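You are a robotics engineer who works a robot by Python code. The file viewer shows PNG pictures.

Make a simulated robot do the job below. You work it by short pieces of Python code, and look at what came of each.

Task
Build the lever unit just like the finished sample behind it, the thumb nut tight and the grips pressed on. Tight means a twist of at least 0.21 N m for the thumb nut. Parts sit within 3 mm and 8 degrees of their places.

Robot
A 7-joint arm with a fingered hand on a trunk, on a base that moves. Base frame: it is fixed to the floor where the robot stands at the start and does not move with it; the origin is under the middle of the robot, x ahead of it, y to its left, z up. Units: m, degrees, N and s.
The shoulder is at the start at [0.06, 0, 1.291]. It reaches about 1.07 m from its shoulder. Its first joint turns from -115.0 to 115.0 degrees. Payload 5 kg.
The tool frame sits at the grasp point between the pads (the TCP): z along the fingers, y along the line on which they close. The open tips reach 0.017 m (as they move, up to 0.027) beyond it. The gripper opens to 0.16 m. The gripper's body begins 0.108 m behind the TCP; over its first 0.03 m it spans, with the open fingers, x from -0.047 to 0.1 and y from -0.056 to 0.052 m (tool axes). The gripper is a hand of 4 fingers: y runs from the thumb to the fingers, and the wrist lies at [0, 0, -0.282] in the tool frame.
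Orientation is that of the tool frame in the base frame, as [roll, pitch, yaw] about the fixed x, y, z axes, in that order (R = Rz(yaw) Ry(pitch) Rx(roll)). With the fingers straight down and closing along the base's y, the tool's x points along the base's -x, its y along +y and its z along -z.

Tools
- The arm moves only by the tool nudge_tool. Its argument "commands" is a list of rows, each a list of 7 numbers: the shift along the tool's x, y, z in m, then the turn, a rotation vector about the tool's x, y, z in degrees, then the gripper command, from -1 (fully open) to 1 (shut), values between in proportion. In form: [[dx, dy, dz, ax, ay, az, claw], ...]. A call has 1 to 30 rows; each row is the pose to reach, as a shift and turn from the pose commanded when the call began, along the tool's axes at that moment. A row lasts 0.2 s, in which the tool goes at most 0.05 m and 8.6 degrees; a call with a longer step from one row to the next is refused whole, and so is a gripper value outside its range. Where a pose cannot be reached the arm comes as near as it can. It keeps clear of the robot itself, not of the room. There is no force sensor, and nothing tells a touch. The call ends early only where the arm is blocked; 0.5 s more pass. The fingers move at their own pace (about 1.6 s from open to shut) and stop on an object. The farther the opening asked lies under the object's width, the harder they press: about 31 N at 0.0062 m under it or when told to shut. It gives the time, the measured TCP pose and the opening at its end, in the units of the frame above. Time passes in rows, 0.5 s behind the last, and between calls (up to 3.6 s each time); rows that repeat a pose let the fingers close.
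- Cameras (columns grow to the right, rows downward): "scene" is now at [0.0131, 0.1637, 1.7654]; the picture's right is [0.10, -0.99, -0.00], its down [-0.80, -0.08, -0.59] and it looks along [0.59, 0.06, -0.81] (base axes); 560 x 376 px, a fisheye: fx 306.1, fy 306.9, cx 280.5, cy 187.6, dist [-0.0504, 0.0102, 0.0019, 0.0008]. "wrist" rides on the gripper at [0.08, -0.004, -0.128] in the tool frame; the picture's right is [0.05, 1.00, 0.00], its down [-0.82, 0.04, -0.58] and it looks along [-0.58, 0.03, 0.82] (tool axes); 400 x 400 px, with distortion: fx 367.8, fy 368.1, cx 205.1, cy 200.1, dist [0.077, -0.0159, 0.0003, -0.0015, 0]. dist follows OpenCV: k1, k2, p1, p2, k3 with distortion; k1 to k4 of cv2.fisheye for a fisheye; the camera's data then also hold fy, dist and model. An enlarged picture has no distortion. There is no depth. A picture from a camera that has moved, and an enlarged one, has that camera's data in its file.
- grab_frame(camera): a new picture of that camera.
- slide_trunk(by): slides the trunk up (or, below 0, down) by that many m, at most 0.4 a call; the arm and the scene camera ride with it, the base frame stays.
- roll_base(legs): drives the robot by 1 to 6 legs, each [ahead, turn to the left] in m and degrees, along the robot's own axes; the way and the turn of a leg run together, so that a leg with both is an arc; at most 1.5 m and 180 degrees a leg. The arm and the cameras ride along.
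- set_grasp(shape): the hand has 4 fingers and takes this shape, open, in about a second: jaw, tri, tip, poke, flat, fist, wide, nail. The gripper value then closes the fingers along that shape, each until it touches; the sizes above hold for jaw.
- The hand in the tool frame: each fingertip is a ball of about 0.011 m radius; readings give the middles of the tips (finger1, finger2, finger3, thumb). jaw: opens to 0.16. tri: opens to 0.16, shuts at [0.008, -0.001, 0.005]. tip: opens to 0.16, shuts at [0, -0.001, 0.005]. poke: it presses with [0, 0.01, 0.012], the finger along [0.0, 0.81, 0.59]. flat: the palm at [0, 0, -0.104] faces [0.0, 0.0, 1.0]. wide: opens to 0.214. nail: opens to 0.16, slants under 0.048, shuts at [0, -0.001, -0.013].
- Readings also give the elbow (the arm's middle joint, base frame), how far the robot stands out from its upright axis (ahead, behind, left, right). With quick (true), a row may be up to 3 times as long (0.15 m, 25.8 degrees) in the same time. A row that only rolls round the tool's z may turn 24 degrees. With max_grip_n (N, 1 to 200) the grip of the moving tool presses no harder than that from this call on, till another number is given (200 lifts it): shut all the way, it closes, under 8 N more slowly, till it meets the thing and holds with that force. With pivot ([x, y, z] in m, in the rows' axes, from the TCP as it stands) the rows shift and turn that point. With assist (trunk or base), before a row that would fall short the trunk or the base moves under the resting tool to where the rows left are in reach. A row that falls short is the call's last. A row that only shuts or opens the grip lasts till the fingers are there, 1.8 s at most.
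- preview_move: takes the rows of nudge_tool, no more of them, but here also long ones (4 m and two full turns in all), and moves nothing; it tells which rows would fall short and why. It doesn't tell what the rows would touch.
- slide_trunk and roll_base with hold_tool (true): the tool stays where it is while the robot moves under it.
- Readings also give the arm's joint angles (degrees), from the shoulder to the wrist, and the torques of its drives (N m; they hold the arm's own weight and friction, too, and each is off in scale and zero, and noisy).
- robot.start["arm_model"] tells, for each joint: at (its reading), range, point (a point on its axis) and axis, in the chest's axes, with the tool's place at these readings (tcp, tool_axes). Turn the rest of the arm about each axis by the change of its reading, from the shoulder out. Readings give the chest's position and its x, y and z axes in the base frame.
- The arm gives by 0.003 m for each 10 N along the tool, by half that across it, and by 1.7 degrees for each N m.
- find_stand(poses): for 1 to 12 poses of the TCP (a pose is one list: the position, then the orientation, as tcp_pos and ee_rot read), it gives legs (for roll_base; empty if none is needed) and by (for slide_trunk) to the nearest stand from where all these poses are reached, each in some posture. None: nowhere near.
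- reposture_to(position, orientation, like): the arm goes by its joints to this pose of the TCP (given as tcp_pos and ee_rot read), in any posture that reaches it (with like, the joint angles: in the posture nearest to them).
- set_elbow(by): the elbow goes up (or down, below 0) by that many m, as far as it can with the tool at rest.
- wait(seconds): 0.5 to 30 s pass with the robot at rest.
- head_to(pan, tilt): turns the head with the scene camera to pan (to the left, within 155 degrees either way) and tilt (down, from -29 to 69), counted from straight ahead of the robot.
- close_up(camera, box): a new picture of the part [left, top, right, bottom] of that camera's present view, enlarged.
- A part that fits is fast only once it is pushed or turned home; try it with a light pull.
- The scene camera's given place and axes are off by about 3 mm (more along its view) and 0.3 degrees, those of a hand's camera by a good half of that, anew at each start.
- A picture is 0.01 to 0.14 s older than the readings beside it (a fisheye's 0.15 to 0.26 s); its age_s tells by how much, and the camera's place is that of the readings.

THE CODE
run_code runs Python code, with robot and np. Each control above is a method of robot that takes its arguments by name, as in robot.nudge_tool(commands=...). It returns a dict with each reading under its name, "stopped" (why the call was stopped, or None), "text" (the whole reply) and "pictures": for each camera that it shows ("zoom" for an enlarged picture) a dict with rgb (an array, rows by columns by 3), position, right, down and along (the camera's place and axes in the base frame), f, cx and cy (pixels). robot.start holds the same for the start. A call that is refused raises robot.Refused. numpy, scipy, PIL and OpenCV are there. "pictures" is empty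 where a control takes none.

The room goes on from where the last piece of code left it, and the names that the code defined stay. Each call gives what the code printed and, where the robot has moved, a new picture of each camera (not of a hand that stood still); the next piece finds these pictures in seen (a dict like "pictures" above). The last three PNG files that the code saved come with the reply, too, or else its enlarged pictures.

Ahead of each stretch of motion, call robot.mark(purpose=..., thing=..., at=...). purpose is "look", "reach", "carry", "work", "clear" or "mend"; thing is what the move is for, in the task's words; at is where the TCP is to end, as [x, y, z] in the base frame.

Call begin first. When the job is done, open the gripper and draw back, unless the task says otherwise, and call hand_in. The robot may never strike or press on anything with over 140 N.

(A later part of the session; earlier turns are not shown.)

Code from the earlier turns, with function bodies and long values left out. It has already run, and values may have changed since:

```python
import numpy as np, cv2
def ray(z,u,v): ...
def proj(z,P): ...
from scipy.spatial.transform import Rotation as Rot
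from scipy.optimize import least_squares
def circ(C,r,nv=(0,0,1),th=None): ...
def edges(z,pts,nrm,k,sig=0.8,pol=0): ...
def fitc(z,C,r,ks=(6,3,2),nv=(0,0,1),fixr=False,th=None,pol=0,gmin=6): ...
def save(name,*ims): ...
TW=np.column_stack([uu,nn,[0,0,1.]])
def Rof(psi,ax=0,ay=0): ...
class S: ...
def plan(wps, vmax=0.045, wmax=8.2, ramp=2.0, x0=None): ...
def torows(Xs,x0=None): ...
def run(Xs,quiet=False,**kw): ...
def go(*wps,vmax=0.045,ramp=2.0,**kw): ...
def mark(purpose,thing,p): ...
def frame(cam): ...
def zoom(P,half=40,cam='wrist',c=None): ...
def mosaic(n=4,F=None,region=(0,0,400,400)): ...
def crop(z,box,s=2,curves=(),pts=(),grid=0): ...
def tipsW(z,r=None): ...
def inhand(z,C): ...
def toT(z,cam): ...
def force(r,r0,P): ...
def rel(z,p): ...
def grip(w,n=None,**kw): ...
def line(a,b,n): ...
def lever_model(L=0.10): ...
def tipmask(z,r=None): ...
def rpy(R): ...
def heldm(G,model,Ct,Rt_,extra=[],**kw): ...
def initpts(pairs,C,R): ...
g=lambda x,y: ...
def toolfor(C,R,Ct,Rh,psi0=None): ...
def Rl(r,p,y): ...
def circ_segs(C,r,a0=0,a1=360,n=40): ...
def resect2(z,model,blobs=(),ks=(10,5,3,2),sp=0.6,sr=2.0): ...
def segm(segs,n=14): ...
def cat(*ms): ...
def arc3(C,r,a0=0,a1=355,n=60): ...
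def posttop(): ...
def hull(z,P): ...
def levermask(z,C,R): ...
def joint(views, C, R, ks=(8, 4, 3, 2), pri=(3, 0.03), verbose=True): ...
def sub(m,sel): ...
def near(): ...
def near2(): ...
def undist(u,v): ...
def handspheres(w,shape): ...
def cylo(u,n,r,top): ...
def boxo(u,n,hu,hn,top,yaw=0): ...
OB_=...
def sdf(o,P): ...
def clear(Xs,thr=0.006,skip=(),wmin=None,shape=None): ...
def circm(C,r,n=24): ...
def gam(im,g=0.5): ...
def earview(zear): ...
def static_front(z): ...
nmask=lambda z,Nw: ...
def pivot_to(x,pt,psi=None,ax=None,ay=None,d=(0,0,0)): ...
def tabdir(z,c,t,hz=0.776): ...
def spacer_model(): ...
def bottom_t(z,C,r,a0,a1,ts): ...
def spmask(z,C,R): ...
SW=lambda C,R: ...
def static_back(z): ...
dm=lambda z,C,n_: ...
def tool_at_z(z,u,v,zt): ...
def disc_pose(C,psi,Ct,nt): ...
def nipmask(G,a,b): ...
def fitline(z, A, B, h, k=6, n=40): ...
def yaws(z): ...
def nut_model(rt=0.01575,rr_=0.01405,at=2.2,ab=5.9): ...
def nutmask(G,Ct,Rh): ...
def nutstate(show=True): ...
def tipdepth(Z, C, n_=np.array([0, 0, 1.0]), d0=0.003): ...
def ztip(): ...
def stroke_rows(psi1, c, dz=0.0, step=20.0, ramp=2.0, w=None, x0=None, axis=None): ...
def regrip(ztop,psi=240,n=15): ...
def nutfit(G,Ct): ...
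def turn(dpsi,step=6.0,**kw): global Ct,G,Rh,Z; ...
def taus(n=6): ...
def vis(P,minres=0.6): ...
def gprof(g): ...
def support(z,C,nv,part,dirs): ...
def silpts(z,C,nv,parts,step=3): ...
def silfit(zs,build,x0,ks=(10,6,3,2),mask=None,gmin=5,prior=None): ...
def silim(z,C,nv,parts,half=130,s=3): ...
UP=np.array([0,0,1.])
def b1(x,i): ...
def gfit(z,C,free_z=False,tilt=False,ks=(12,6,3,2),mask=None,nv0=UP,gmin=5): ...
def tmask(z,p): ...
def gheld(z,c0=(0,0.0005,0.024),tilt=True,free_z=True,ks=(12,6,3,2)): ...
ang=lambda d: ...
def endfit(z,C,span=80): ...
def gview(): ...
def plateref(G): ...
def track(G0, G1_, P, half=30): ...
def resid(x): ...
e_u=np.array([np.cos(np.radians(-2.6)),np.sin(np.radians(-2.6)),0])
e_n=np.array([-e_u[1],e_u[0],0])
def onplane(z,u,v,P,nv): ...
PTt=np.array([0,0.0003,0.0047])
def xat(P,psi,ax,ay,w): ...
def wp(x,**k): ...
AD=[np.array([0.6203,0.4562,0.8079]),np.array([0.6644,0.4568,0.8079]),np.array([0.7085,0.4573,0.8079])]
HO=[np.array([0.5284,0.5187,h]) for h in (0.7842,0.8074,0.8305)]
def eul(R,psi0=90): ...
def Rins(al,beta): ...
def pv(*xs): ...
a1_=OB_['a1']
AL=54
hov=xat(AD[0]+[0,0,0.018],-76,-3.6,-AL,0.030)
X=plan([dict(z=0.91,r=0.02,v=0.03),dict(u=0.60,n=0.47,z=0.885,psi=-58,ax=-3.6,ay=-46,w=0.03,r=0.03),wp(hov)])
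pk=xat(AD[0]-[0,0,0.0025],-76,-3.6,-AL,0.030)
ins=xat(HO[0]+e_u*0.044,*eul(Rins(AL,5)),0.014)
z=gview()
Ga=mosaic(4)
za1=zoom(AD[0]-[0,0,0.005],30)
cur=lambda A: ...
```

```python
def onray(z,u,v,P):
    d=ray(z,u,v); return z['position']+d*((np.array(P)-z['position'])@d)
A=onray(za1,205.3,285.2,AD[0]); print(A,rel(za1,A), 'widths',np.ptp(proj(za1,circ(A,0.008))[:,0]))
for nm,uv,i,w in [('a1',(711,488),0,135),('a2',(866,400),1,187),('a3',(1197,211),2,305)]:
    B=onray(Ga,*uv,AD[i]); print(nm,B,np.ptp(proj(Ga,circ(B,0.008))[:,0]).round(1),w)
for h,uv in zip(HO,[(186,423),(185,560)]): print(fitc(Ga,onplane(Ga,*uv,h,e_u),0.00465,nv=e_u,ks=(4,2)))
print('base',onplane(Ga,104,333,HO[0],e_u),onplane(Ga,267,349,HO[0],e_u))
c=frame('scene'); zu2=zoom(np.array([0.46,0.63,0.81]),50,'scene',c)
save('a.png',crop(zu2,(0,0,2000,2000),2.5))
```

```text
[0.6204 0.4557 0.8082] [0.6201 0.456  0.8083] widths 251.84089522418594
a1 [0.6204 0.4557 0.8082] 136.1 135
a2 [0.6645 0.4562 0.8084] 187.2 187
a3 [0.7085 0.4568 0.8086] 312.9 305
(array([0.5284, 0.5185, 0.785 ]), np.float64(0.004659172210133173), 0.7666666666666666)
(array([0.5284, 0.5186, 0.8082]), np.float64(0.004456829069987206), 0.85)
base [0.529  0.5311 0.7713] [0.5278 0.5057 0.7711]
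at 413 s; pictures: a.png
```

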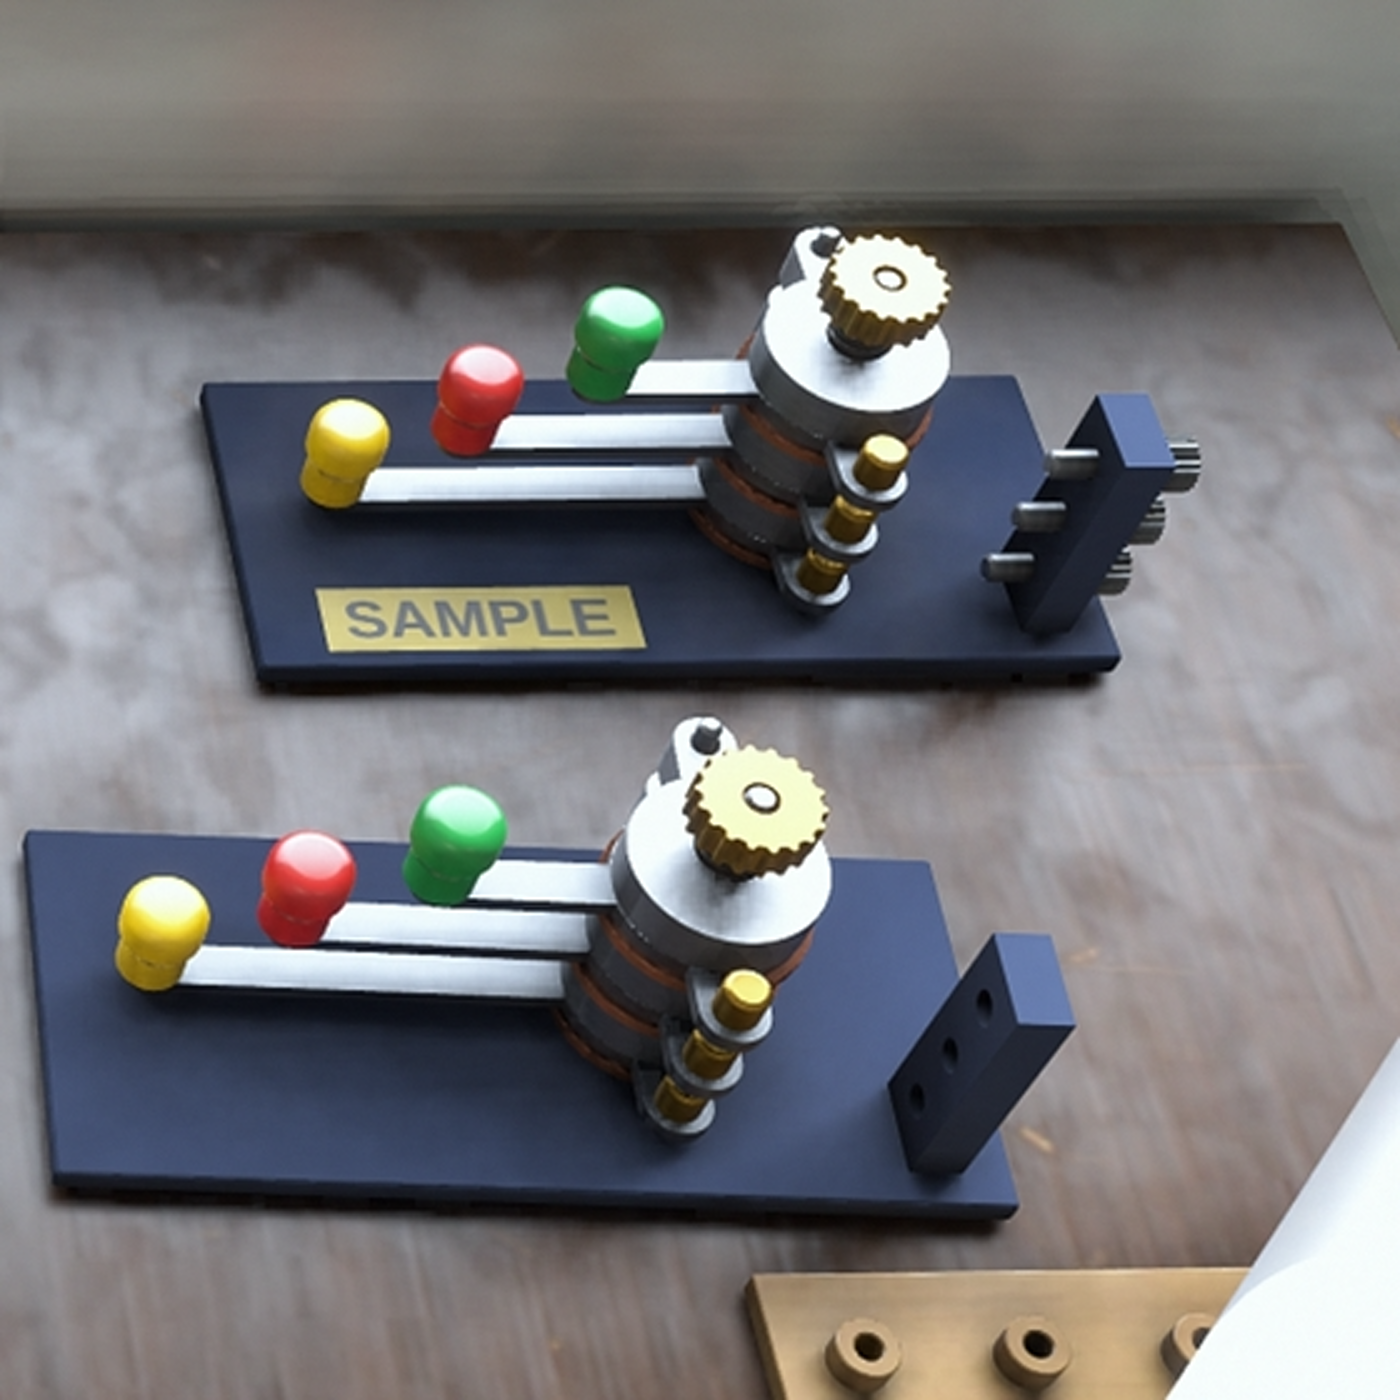

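```python
Ar=rel(za1,A)
pk=xat(Ar-[0,0,0.0030],-76,-3.6,-AL,0.027)
go(wp(pk,v=0.012))
z=near2(); 
Ah=z['tcp']+z['Rt']@(PTt+Rof(*pk[3:6]).T@[0,0,0.003])
save('a.png',crop(z,(0,0,400,400),2,curves=cur(Ah),pts=tipsW(z),grid=20))
print(Ah)
```

```text
t 414.7 stop None cmd [  0.6236   0.4575   0.808  -76.      -3.6    -54.       0.027 ] 
  cam-cmd mm [ 0.9 -0.4 -0.2] read-cmd [ 0.9 -0.1 -1.7] deg [ 0.   -0.02  0.13] w 0.027 tips [-0.0002, 0.0241, 0.0058] [-0.0004, -0.0255, 0.0041] 
  q [29.5, 79.9, -37.2, 54.0, -14.4, 146.7, 33.7] tau [-0.28, -49.46, -4.9, -5.67, -0.05, 0.71, 0.13]
[0.6206 0.4558 0.8082]
at 415 s; pictures: scene, wrist, a.png
```

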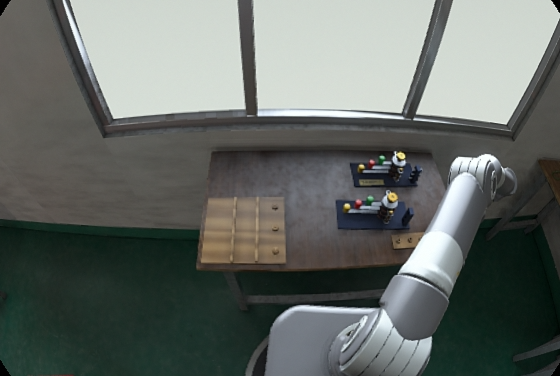

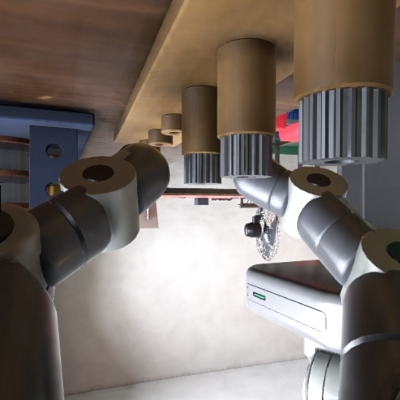

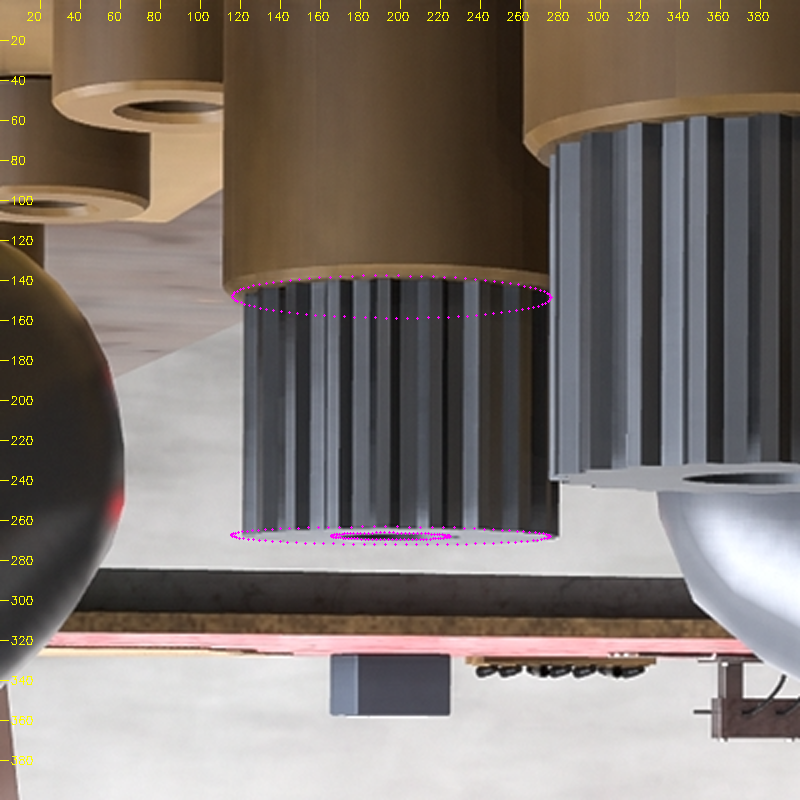

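```python
r=grip(0.0,16); print(r['fingertips']); S.sq=1
z=near2(); zA0=z
save('a.png',crop(z,(0,0,400,400),2,curves=cur(Ah),grid=20))
```

```text
t 416.2 stop None cmd [  0.6236   0.4575   0.808  -76.      -3.6    -54.       0.    ] 
  cam-cmd mm [ 0.8 -0.3 -0.3] read-cmd [ 0.6 -0.  -1.7] deg [ 0.02 -0.04  0.12] w 0.0127 tips [0.0002, 0.0159, 0.006] [0.0002, -0.0167, 0.0041] 
  q [29.5, 79.9, -37.2, 54.0, -14.3, 146.6, 33.7] tau [0.27, -50.08, -4.46, -6.26, -0.13, 0.85, 0.28]
[[0.0295, 0.1108, -0.0037], [0.0002, 0.0159, 0.006], [-0.0299, 0.1096, -0.0026], [0.0002, -0.0167, 0.0041]]
at 416 s; pictures: scene, wrist, a.png
```

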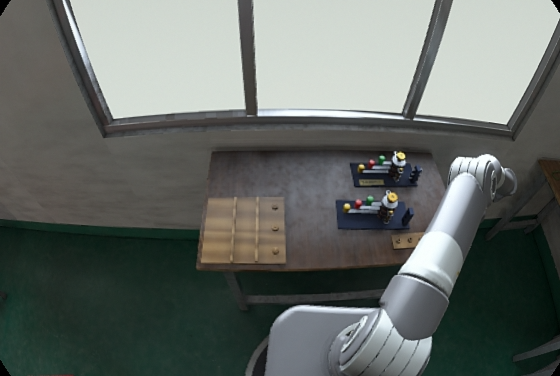

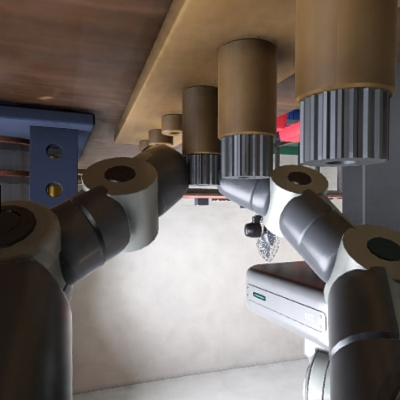

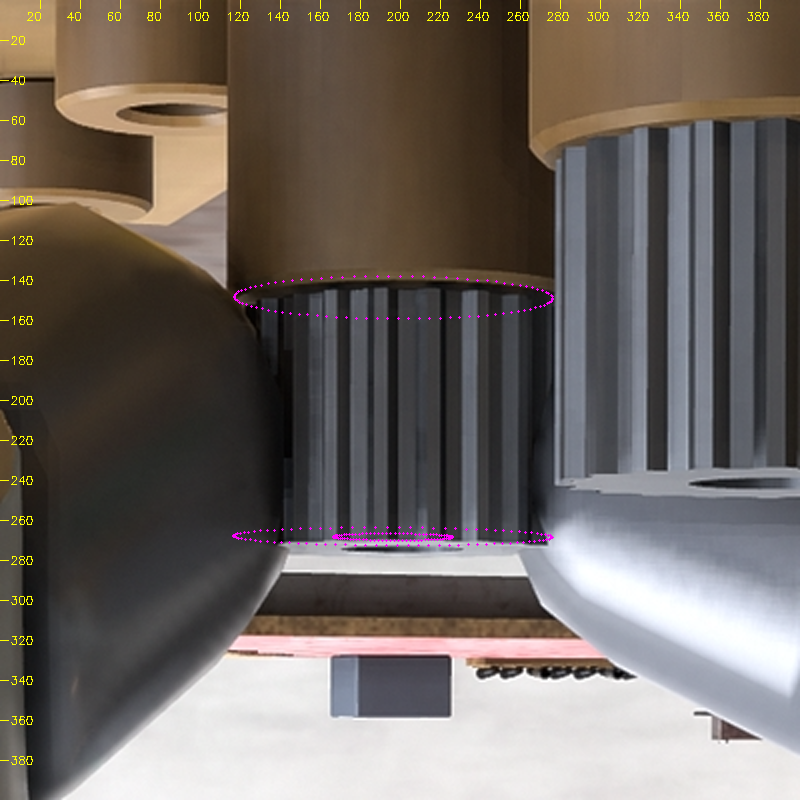

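```python
mark('carry','adjuster',ins[:3])
go(dict(d=[0,0,0.040],v=0.012))
def aview(): return toT(robot.close_up(camera='wrist',box=[145,75,260,200])['pictures']['zoom'],'wrist')
z=aview(); zA1=z
Ah=z['tcp']+z['Rt']@(PTt+Rof(*pk[3:6]).T@[0,0,0.0035])
acur=lambda A,nv:[circ(A,0.008,nv),circ(A-nv*0.012,0.008,nv),circ(A,0.003,nv),circ(A-nv*0.040,0.004,nv)]
save('a.png',crop(z,(0,0,400,400),2.5,curves=acur(Ah,UP),grid=20))
```

```text
t 417.7 stop None cmd [  0.6236   0.4575   0.848  -76.      -3.6    -54.       0.    ] 
  cam-cmd mm [ 0.9  0.2 -0.5] read-cmd [ 0.8 -0.6 -1.2] deg [ 0.06 -0.02  0.13] w 0.0127 tips [0.0002, 0.0159, 0.006] [0.0002, -0.0167, 0.0041] 
  q [29.5, 74.9, -35.7, 56.9, -19.3, 148.9, 32.4] tau [0.62, -48.45, -4.62, -5.54, -0.18, 0.91, 0.15]
at 418 s; pictures: scene, wrist, a.png
```

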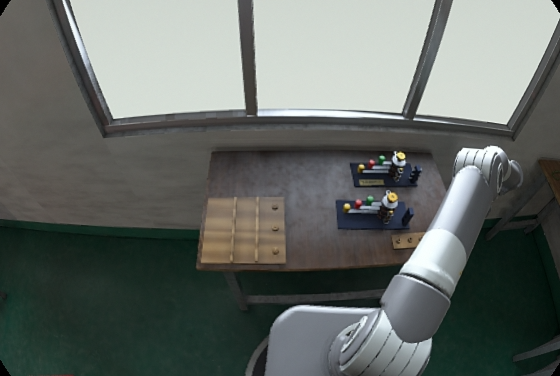

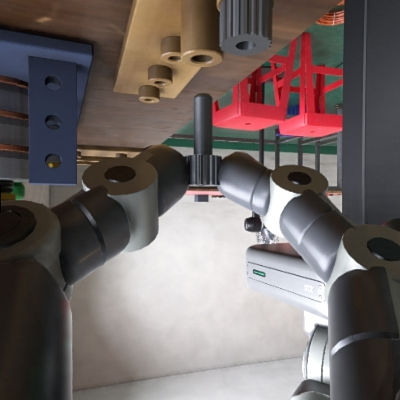

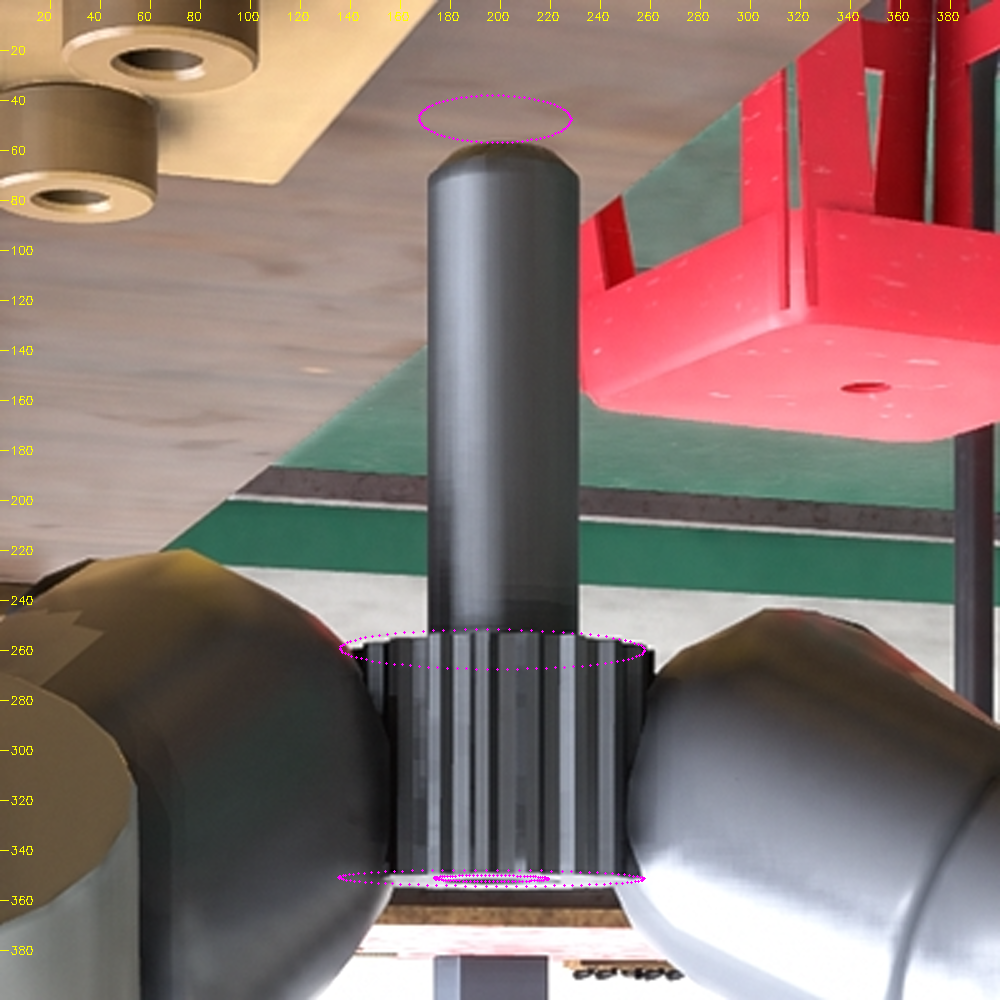

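```python
def zend():
    return toT(robot.close_up(camera='wrist',box=[182,148,224,192])['pictures']['zoom'],'wrist')
zE1=zend()
def aprof(L=38.0,ch=1.6): return [np.array([(0,4-ch),(ch,4),(L/2-6,4),(L-12.5,4)])*1e-3]
s_t=Rof(*pk[3:6]).T@UP   # tip -> head, in the tool frame
def shankfit(z,tip_t,ax_t,free=(1,1,0,1,0),ks=(10,5,3,2),L=38.0):
    # tip_t, ax_t in the tool frame; a = across (tool y), b = toward camera
    ax_t=ax_t/np.linalg.norm(ax_t); a=np.array([0,1,0.]); a-=ax_t*(a@ax_t); a/=np.linalg.norm(a); b=np.cross(ax_t,a)
    def bd(x,i):
        nv=ax_t+a*x[3]/100+b*x[4]/100; nv/=np.linalg.norm(nv)
        return z['tcp']+z['Rt']@(tip_t+(a*x[0]+ax_t*x[1]+b*x[2])*1e-3),z['Rt']@nv,aprof(L)
    def mk(z_,p):
        C,nv,_=bd(np.zeros(5),0); p0,p1=proj(z,C),proj(z,C+nv*(L-12)*1e-3); t=((p-p0)@(p1-p0))/((p1-p0)@(p1-p0)); return t<0.86
    x,q,n=silfit([z],bd,np.zeros(5),ks=ks,mask=mk,prior=lambda y:y*np.where(free,0.001,100))
    C,nv,_=bd(x,0); return inhand(z,C),z['Rt'].T@nv,x.round(2),round(q,2),n
top_t=PTt+s_t*0.0035
o=shankfit(zA1,top_t-s_t*0.038,s_t); print(o)
print(shankfit(zA1,top_t-s_t*0.038,s_t,free=(1,1,1,1,1)))
W=lambda z,p:z['tcp']+z['Rt']@p
tip_t,ax_t=o[:2]
save('a.png',silim(zA1,W(zA1,tip_t),zA1['Rt']@ax_t,aprof(),half=140,s=3),crop(zE1,(0,0,400,400),2.2,curves=acur(W(zE1,tip_t+ax_t*0.038),zE1['Rt']@ax_t),grid=20))
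```

```text
(array([ 0.028 , -0.0005,  0.025 ]), array([-0.809 ,  0.0369, -0.5866]), array([ 0.5 , -0.15, -0.  , -0.  , -0.  ]), 0.93, 136)
(array([ 0.0287, -0.0005,  0.0239]), array([-0.8927,  0.04  , -0.4489]), array([  0.47,  -0.07,   1.29,   0.36, -16.28]), 0.99, 137)
at 418 s; pictures: a.png
```

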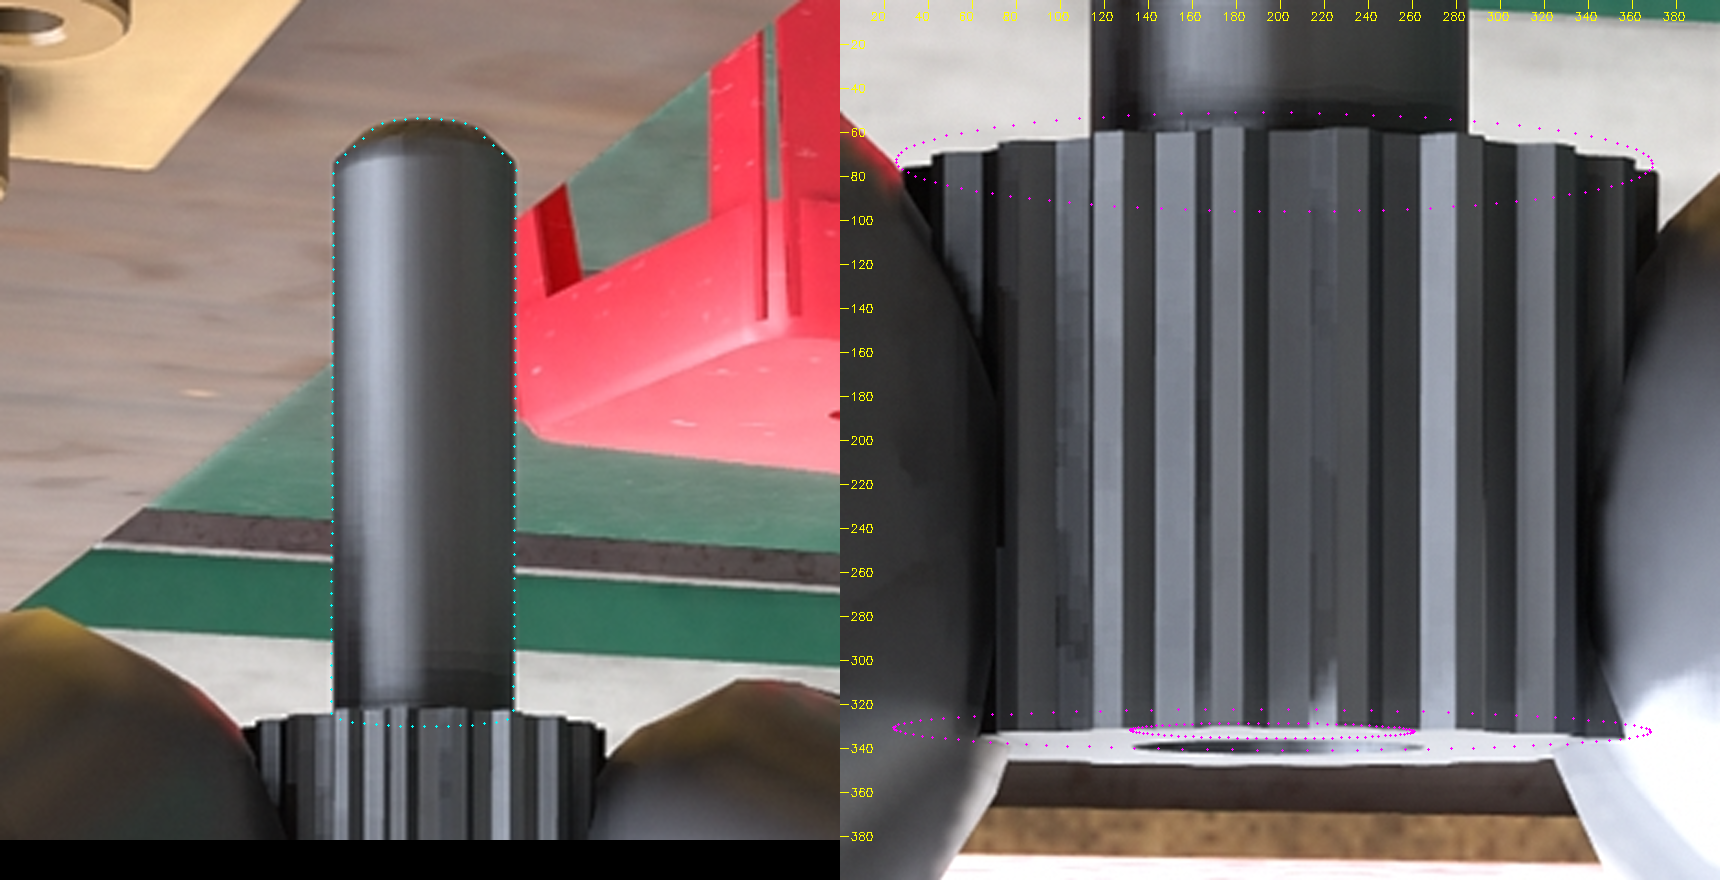

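```python
OB_['a1']=cylo(*AD[0][:2],0.009,0.796)
def inspose(tip_t,ax_t,H,dist,beta,al,w=0.0):
    R=Rins(al,beta); v=R@ax_t; k=np.cross(v,e_u); R=Rot.from_rotvec(k/ (np.linalg.norm(k)+1e-12)*np.arcsin(np.linalg.norm(k))).as_matrix()@R
    return np.r_[H+e_u*dist-R@tip_t,eul(R),w]
def tipclear(X,tip_t,ax_t,skip=()):
    res={}
    X=np.vstack([X[:1]]+[X[i]+(X[i+1]-X[i])*t for i in range(len(X)-1) for t in (.25,.5,.75,1)])
    for j,x in enumerate(X):
        P=x[:3]+np.array([tip_t+ax_t*s for s in (0.004,0.015,0.032)])@Rof(*x[3:6]).T
        for k,o in OB_.items():
            d=(sdf(o,P)-[0.004,0.004,0.009]).min()
            if k not in skip and d<0.015 and d<res.get(k,(9,))[0]: res[k]=(round(d*1e3,1)/1e3,j/4)
    print('part:',res)
HO=[np.array([0.5284,0.5187,h]) for h in (0.7842,0.8074,0.8305)]
pre=inspose(tip_t,ax_t,HO[0],0.006,5,AL); print(pre)
X=plan([dict(u=0.612,n=0.475,z=0.872,psi=-45,ay=-42,r=0.02),dict(u=0.585,n=0.512,z=0.835,psi=pre[3]-4,ax=pre[4],ay=pre[5]-2,r=0.025),wp(pre,v=0.015)])
clear(X,0.015,wmin=0.014); tipclear(X,tip_t,ax_t); print(len(X)); print(X[::3].round(3))
print(robot.preview_move(commands=torows(X))['text'])
```

```text
[ 0.5717  0.5153  0.7878 91.0253 -9.7721 35.8414  0.    ]
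clear: {'table': (np.float64(6.0), 't0', 26.0), 'rack': (np.float64(8.2), 't0', 26.0), 'a1': (np.float64(10.7), 't1', 26.0), 'nt2': (np.float64(13.1), 't1', 26.0)} rows 27
part: {'post': (np.float64(0.0057), 26.0), 'plate': (np.float64(0.010199999999999999), 26.0), 'table': (np.float64(0.0132), 26.0)}
27
[[  0.623   0.459   0.849 -74.126  -3.6   -53.275   0.   ]
 [  0.615   0.47    0.864 -53.472  -3.677 -44.969   0.   ]
 [  0.61    0.478   0.866 -31.778  -4.338 -33.924   0.   ]
 [  0.605   0.485   0.862 -10.486  -5.224 -22.131   0.   ]
 [  0.601   0.491   0.856  10.636  -6.201 -10.04    0.   ]
 [  0.596   0.497   0.85   31.739  -7.187   2.082   0.   ]
 [  0.592   0.502   0.843  52.845  -8.17   14.199   0.   ]
 [  0.586   0.509   0.833  73.962  -9.137  26.299   0.   ]
 [  0.576   0.514   0.802  89.828  -9.772  35.243   0.   ]]
every row is in reach
fingertips at the last pose, as now bent (base frame): [[0.82, -0.06, 0.814], [0.77, -0.121, 0.784], [0.851, -0.097, 0.778], [0.743, -0.14, 0.781]]
at 418 s; pictures: scene, wrist
```

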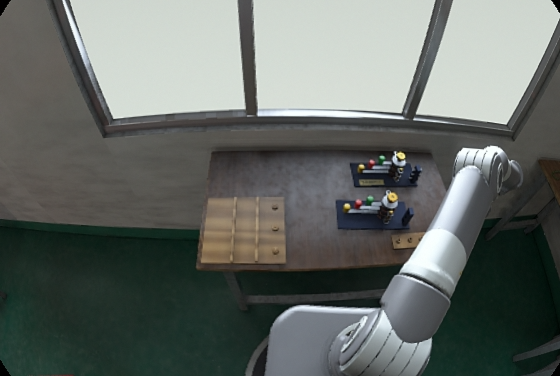

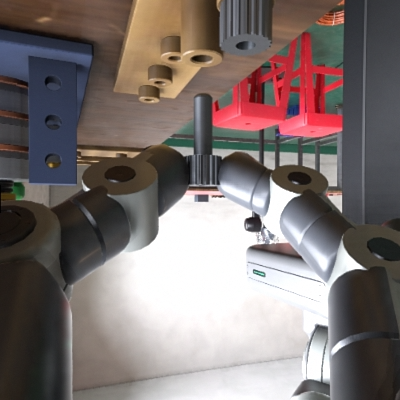

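```python
mark('carry','adjuster',pre[:3]-e_u*0.02)
run(X); r0=S.r
z=aview(); zE2=zend()
o=shankfit(z,tip_t,ax_t); print(o)
Gi=mosaic(4)
save('a.png',crop(z,(0,0,400,400),2.2,curves=[circ(HO[0],0.00465,e_u)]+acur(W(z,tip_t+ax_t*0.0383),z['Rt']@ax_t)[:3],grid=20),crop(zE2,(0,0,400,400),2.2,grid=20))
save('b.png',Gi['rgb'])
```

```text
t 423.4 stop None cmd [ 0.5717  0.5153  0.7878 91.0253 -9.7721 35.8414  0.    ] 
  cam-cmd mm [ 0.1 -1.3 -0.3] read-cmd [ 1.5 -1.3 -1.1] deg [-0.02  0.15 -0.12] w 0.0127 tips [0.0002, 0.0159, 0.006] [0.0002, -0.0167, 0.0041] 
  q [51.8, 55.5, 10.1, 90.4, 5.3, 70.3, -85.2] tau [-0.43, -43.24, 1.7, -5.94, 0.57, 1.22, 0.02]
(array([ 0.0274, -0.0005,  0.0246]), array([-0.809 ,  0.0375, -0.5866]), array([-0.06,  0.83,  0.  ,  0.06, -0.  ]), 0.85, 121)
mosaic 1428 1443 1328 6.6 s
at 423 s; pictures: scene, wrist, a.png, b.png
```

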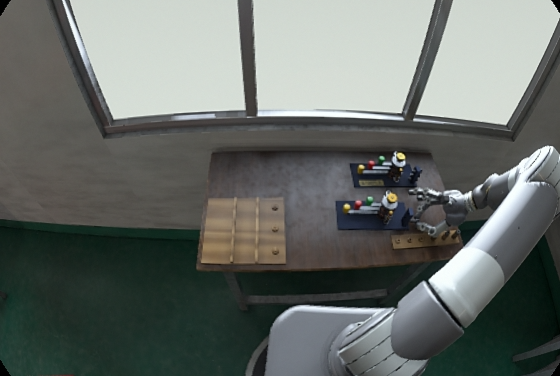

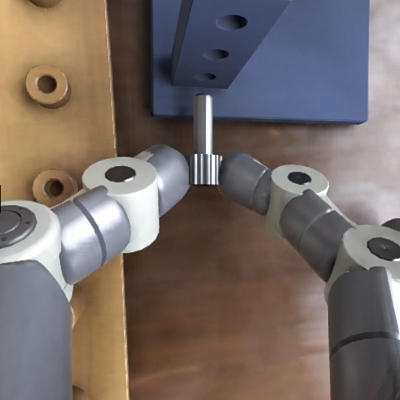

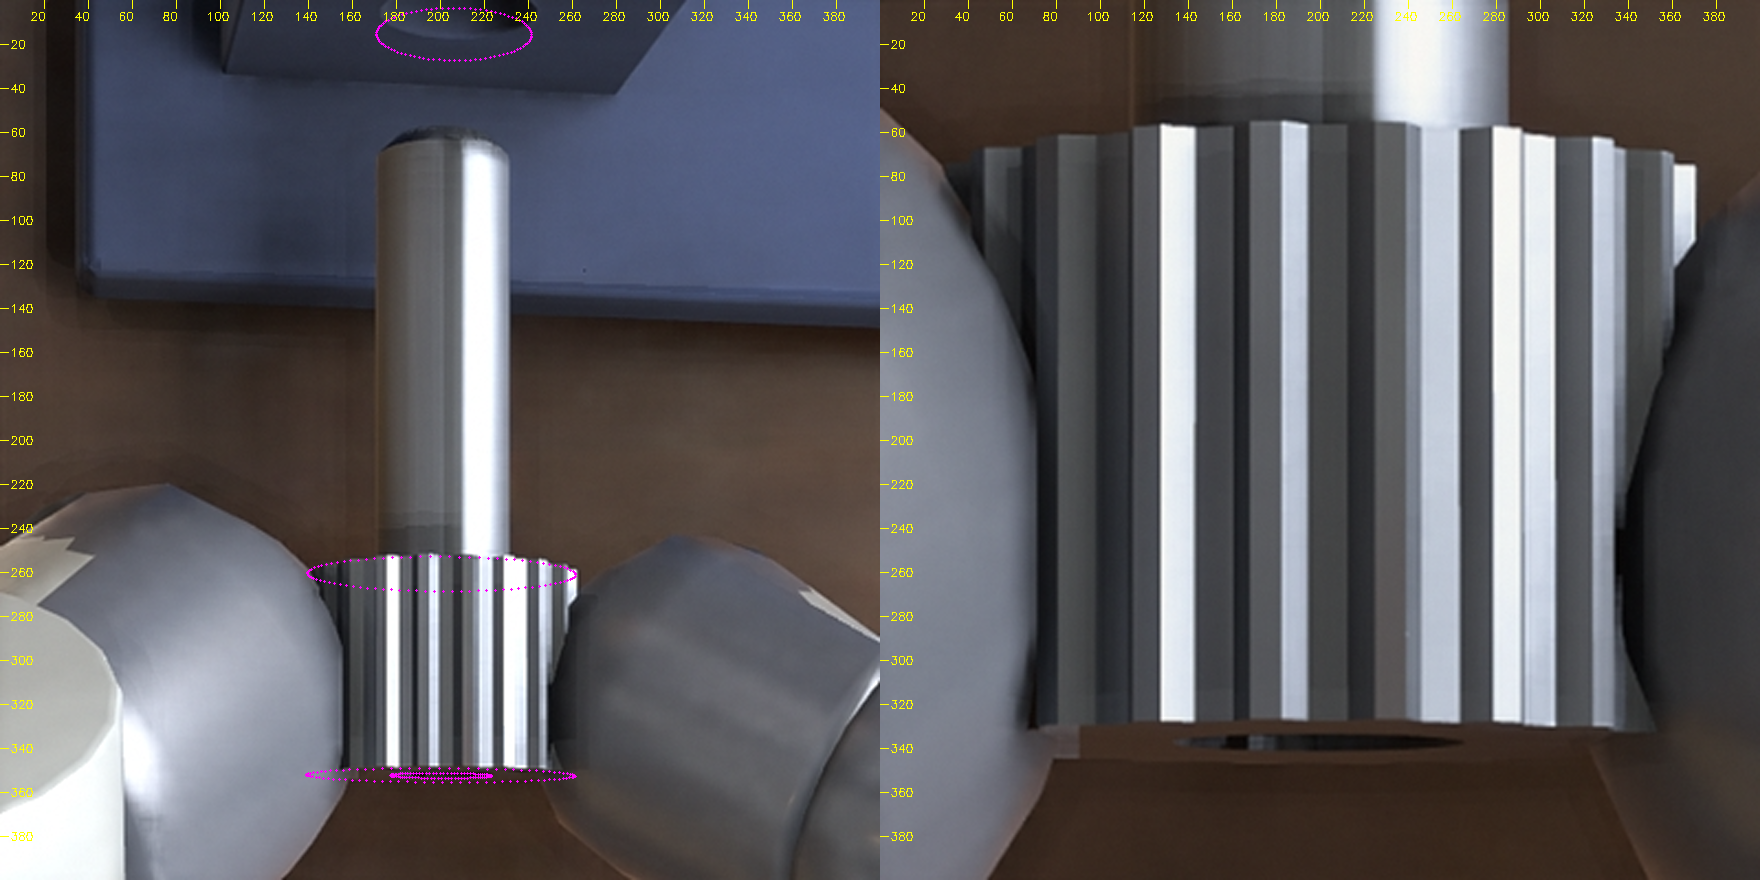

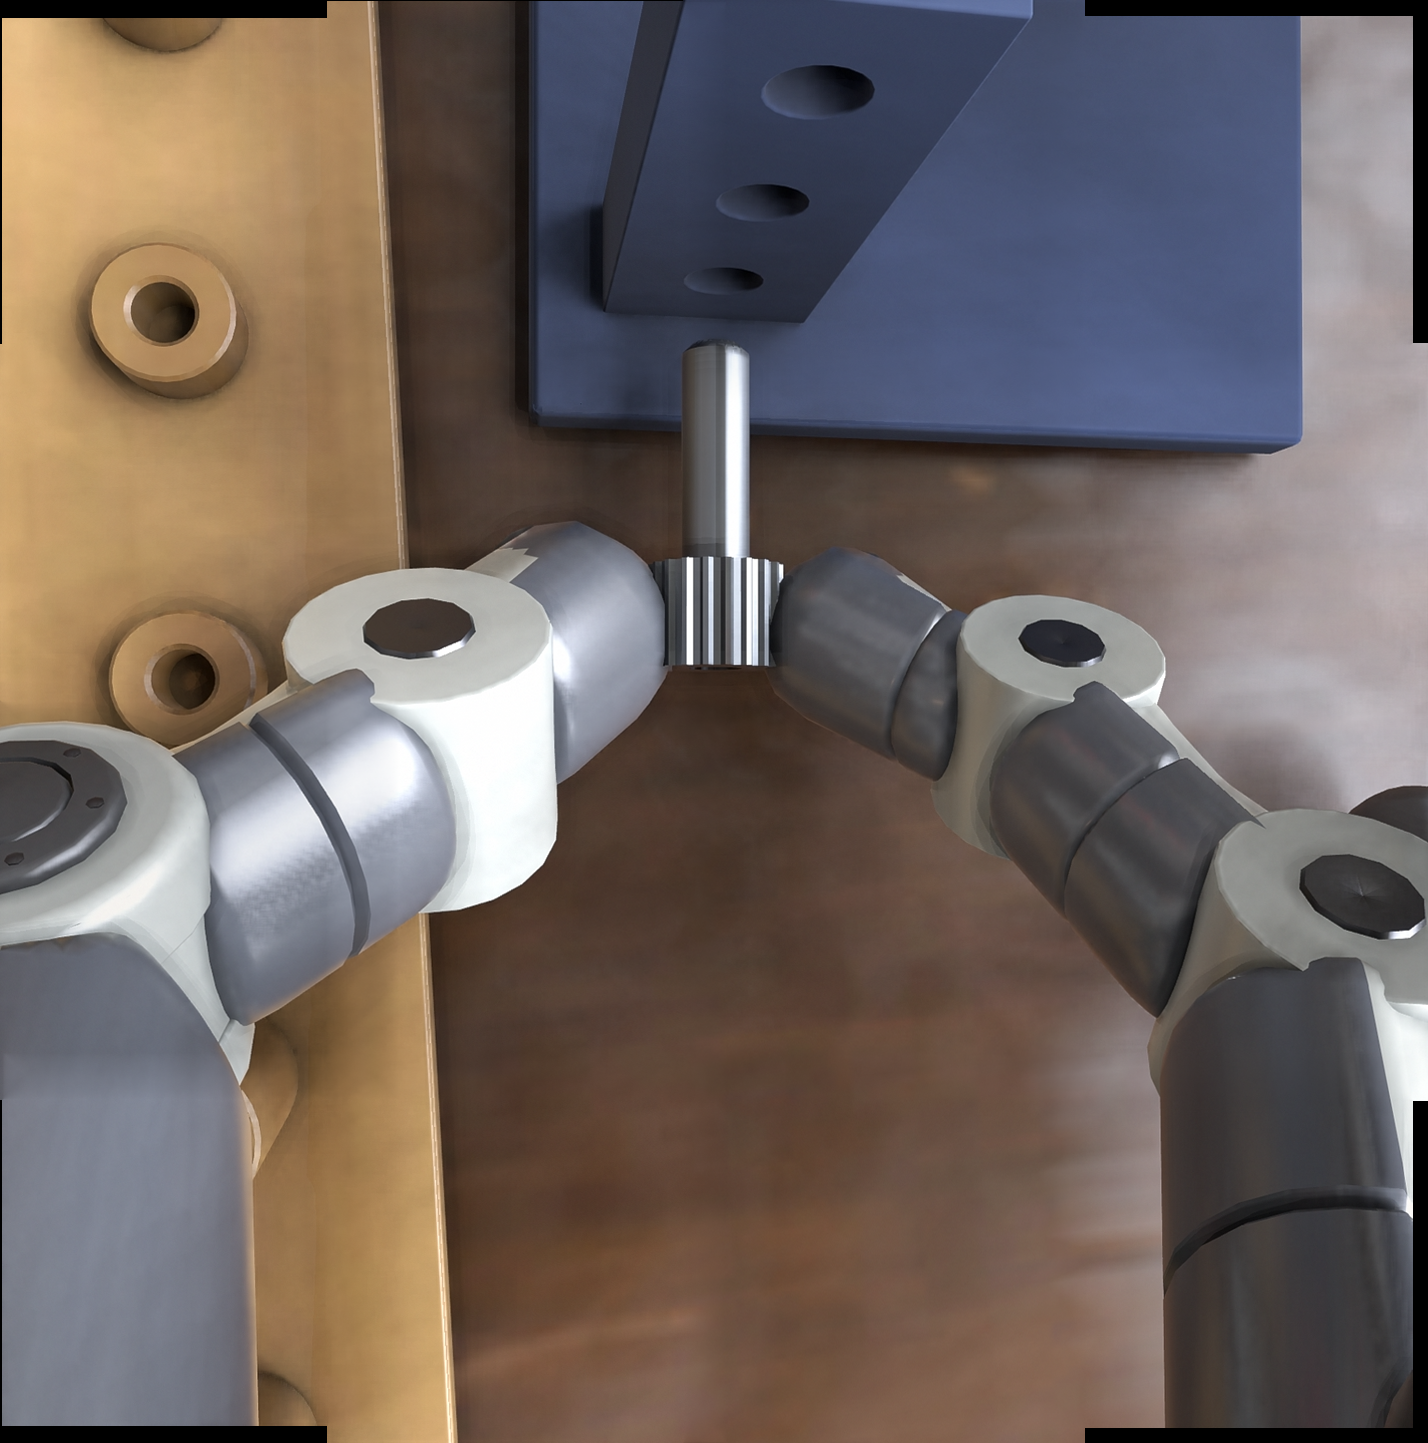

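```python
def postmodel(holes=(0,1,2)):
    c=HO[0]*[1,1,0]; hw=0.0129
    P=[];T=[]
    for i in holes:
        C=c+[0,0,(0.7839,0.8071,0.8303)[i]]; a=circ(C,0.00465,e_u); P.append(a); T.append(np.roll(a,-1,0)-np.roll(a,1,0))
    cs=[c-e_n*hw+[0,0,0.770],c+e_n*hw+[0,0,0.770],c+e_n*hw+[0,0,0.845],c-e_n*hw+[0,0,0.845]]
    for i in range(4):
        a,b=cs[i],cs[(i+1)%4]; n=30 if i%2==0 else 70; P.append(np.linspace(a,b,n+4)[2:-2]); T.append(np.tile(b-a,(n,1)))
    P=np.vstack(P); T=np.vstack(T); return P,T/np.linalg.norm(T,axis=1)[:,None]
def postfit(z,holes=(0,1,2),d0=(0,0,0),ks=(14,8,4,2),rot=0.0,maskf=None):
    P,T=postmodel(holes); x=np.r_[np.array(d0)*1e3,0,0,0]; c=HO[1]
    tr=lambda x,P:(P-c)@Rot.from_rotvec(np.radians(x[3:])).as_matrix().T+c+x[:3]*1e-3
    for k in ks:
        p=proj(z,tr(x,P)); t=proj(z,tr(x,P+T*1e-4))-p; N=np.c_[t[:,1],-t[:,0]]; N/=np.linalg.norm(N,axis=1)[:,None]
        E,g=edges(z,p,N,k); m=g>3
        if maskf is not None: m&=maskf(p)
        s=least_squares(lambda y:np.r_[((proj(z,tr(y,P[m]))-E[m])*N[m]).sum(1),y[3:]/max(rot,1e-4)],x,loss='cauchy',f_scale=max(0.5,k/6)); x=s.x
    print('post offset mm',x.round(2),'inl',np.mean(np.abs(s.fun)<0.8).round(2),m.sum())
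    return [tr(x,(HO[0]*[1,1,0]+[0,0,h])[None])[0] for h in (0.7839,0.8071,0.8303)],tr(x,P)
Hs,PP=postfit(Gi); Hs2,_=postfit(Gi,rot=0.3)
tipW=W(Gi,tip_t); 
for H in (Hs[0],Hs2[0]): d=H-tipW; print('hole-tip (along,e_n,z) mm',(np.array([d@e_u,d@e_n,d[2]])*1e3).round(2))
print('axis',Gi['Rt']@ax_t,e_u)
save('a.png',crop(Gi,(560,0,1080,420),3,curves=[PP]))
```

```text
post offset mm [-1.58  0.49 -0.38 -0.   -0.    0.  ] inl 0.94 401
post offset mm [-1.42  0.42  0.01 -0.06  0.02  0.48] inl 0.95 411
hole-tip (along,e_n,z) mm [-7.68  1.02 -0.59]
hole-tip (along,e_n,z) mm [-7.52  0.94 -0.2 ]
axis [ 0.9989 -0.0464 -0.0013] [ 0.999  -0.0454  0.    ]
at 423 s; pictures: a.png
```

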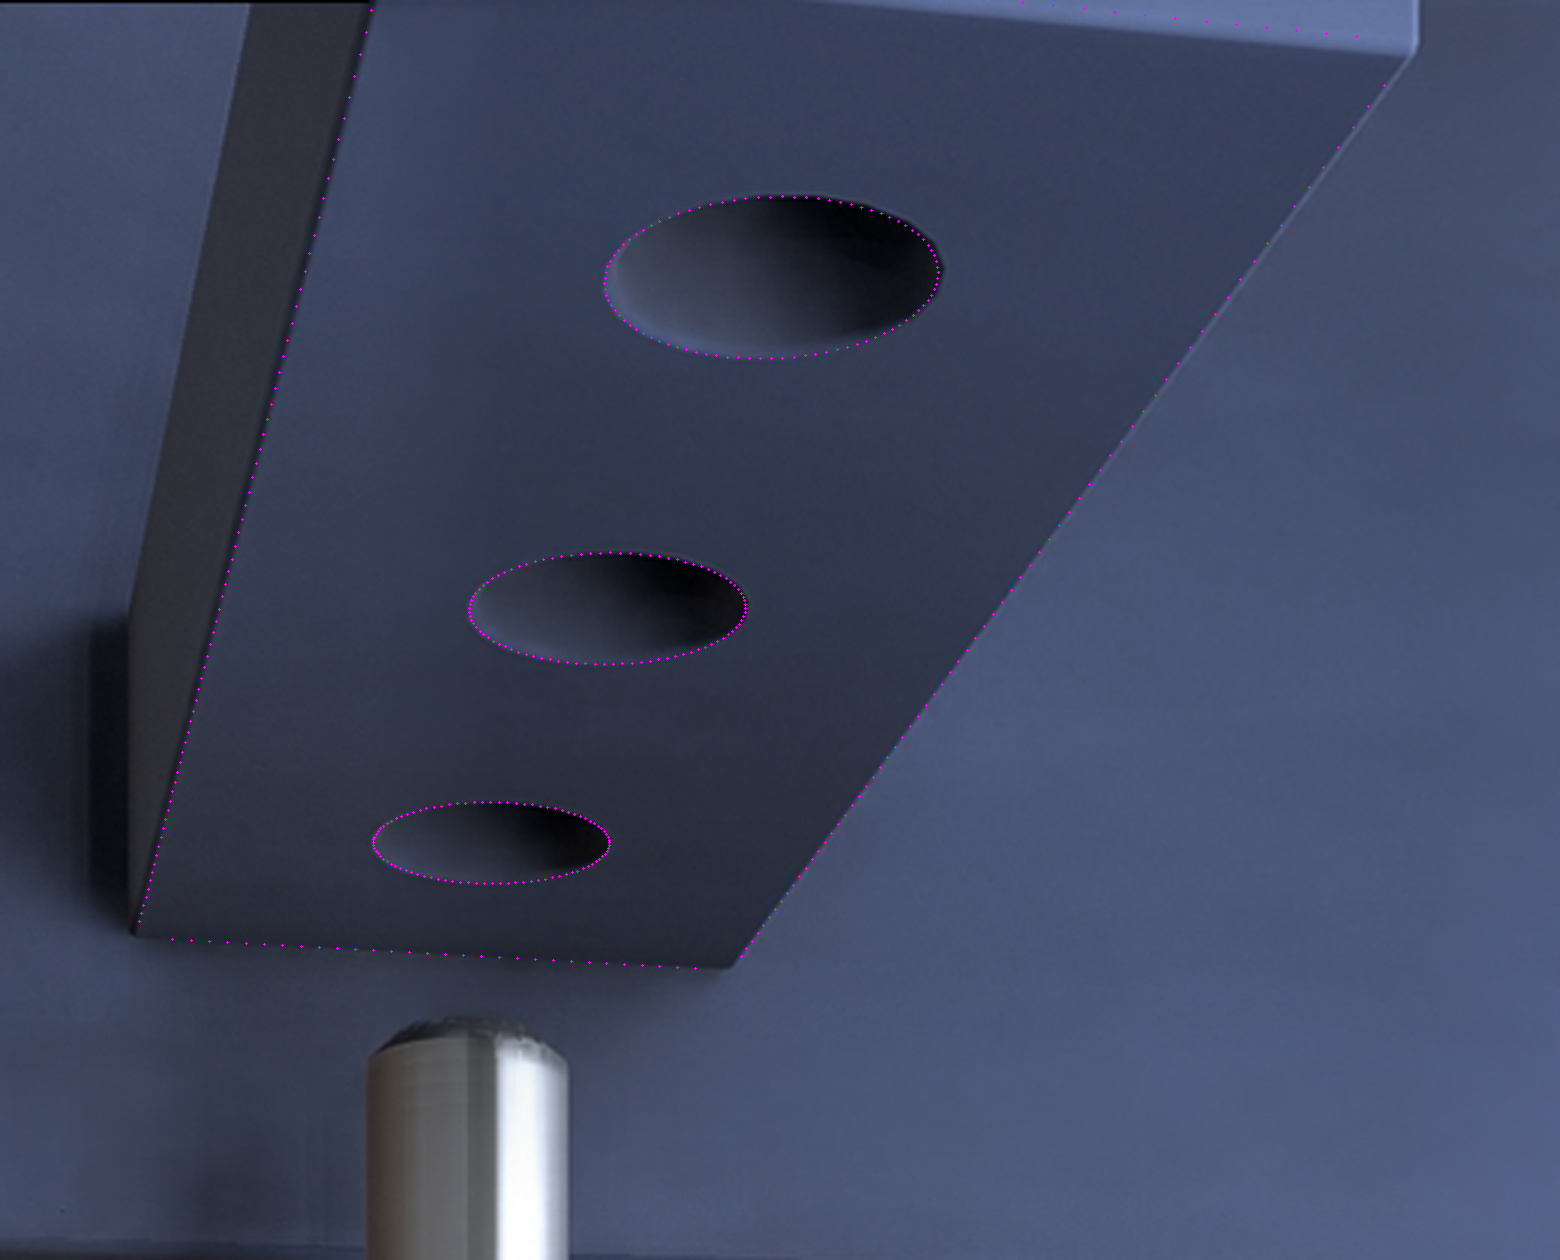

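```python
go(dict(d=e_n*0.001+[0,0,-0.0002]-e_u*0.004,v=0.004,r=0.002),dict(d=-e_u*0.0086,v=0.003))
print(force(S.r,r0,TW@S.x[:3]))
def iview(): return toT(robot.close_up(camera='wrist',box=[145,65,265,200])['pictures']['zoom'],'wrist')
z=iview(); zE3=zend()
save('a.png',crop(z,(0,0,400,400),2.2,grid=20),crop(zE3,(0,0,400,400),2.2,grid=20))
```

```text
t 424.9 stop None cmd [ 0.5591  0.5169  0.7876 91.0253 -9.7721 35.8414  0.    ] 
  cam-cmd mm [ 4.1 -1.7  2.3] read-cmd [ 5.8 -2.2 -0.2] deg [-0.04 -0.25 -0.29] w 0.0127 tips [0.0002, 0.0159, 0.006] [0.0002, -0.0167, 0.0041] 
  q [51.4, 54.5, 10.4, 92.2, 6.3, 68.6, -84.5] tau [-5.46, -39.16, 4.14, -2.28, 1.05, 2.82, 0.11]
(array([ 1.2, -3.6, -0.9]), array([-5.1,  4.6,  1.3,  7. , -2.2, 10.7, -3.8]))
at 425 s; pictures: scene, wrist, a.png
```

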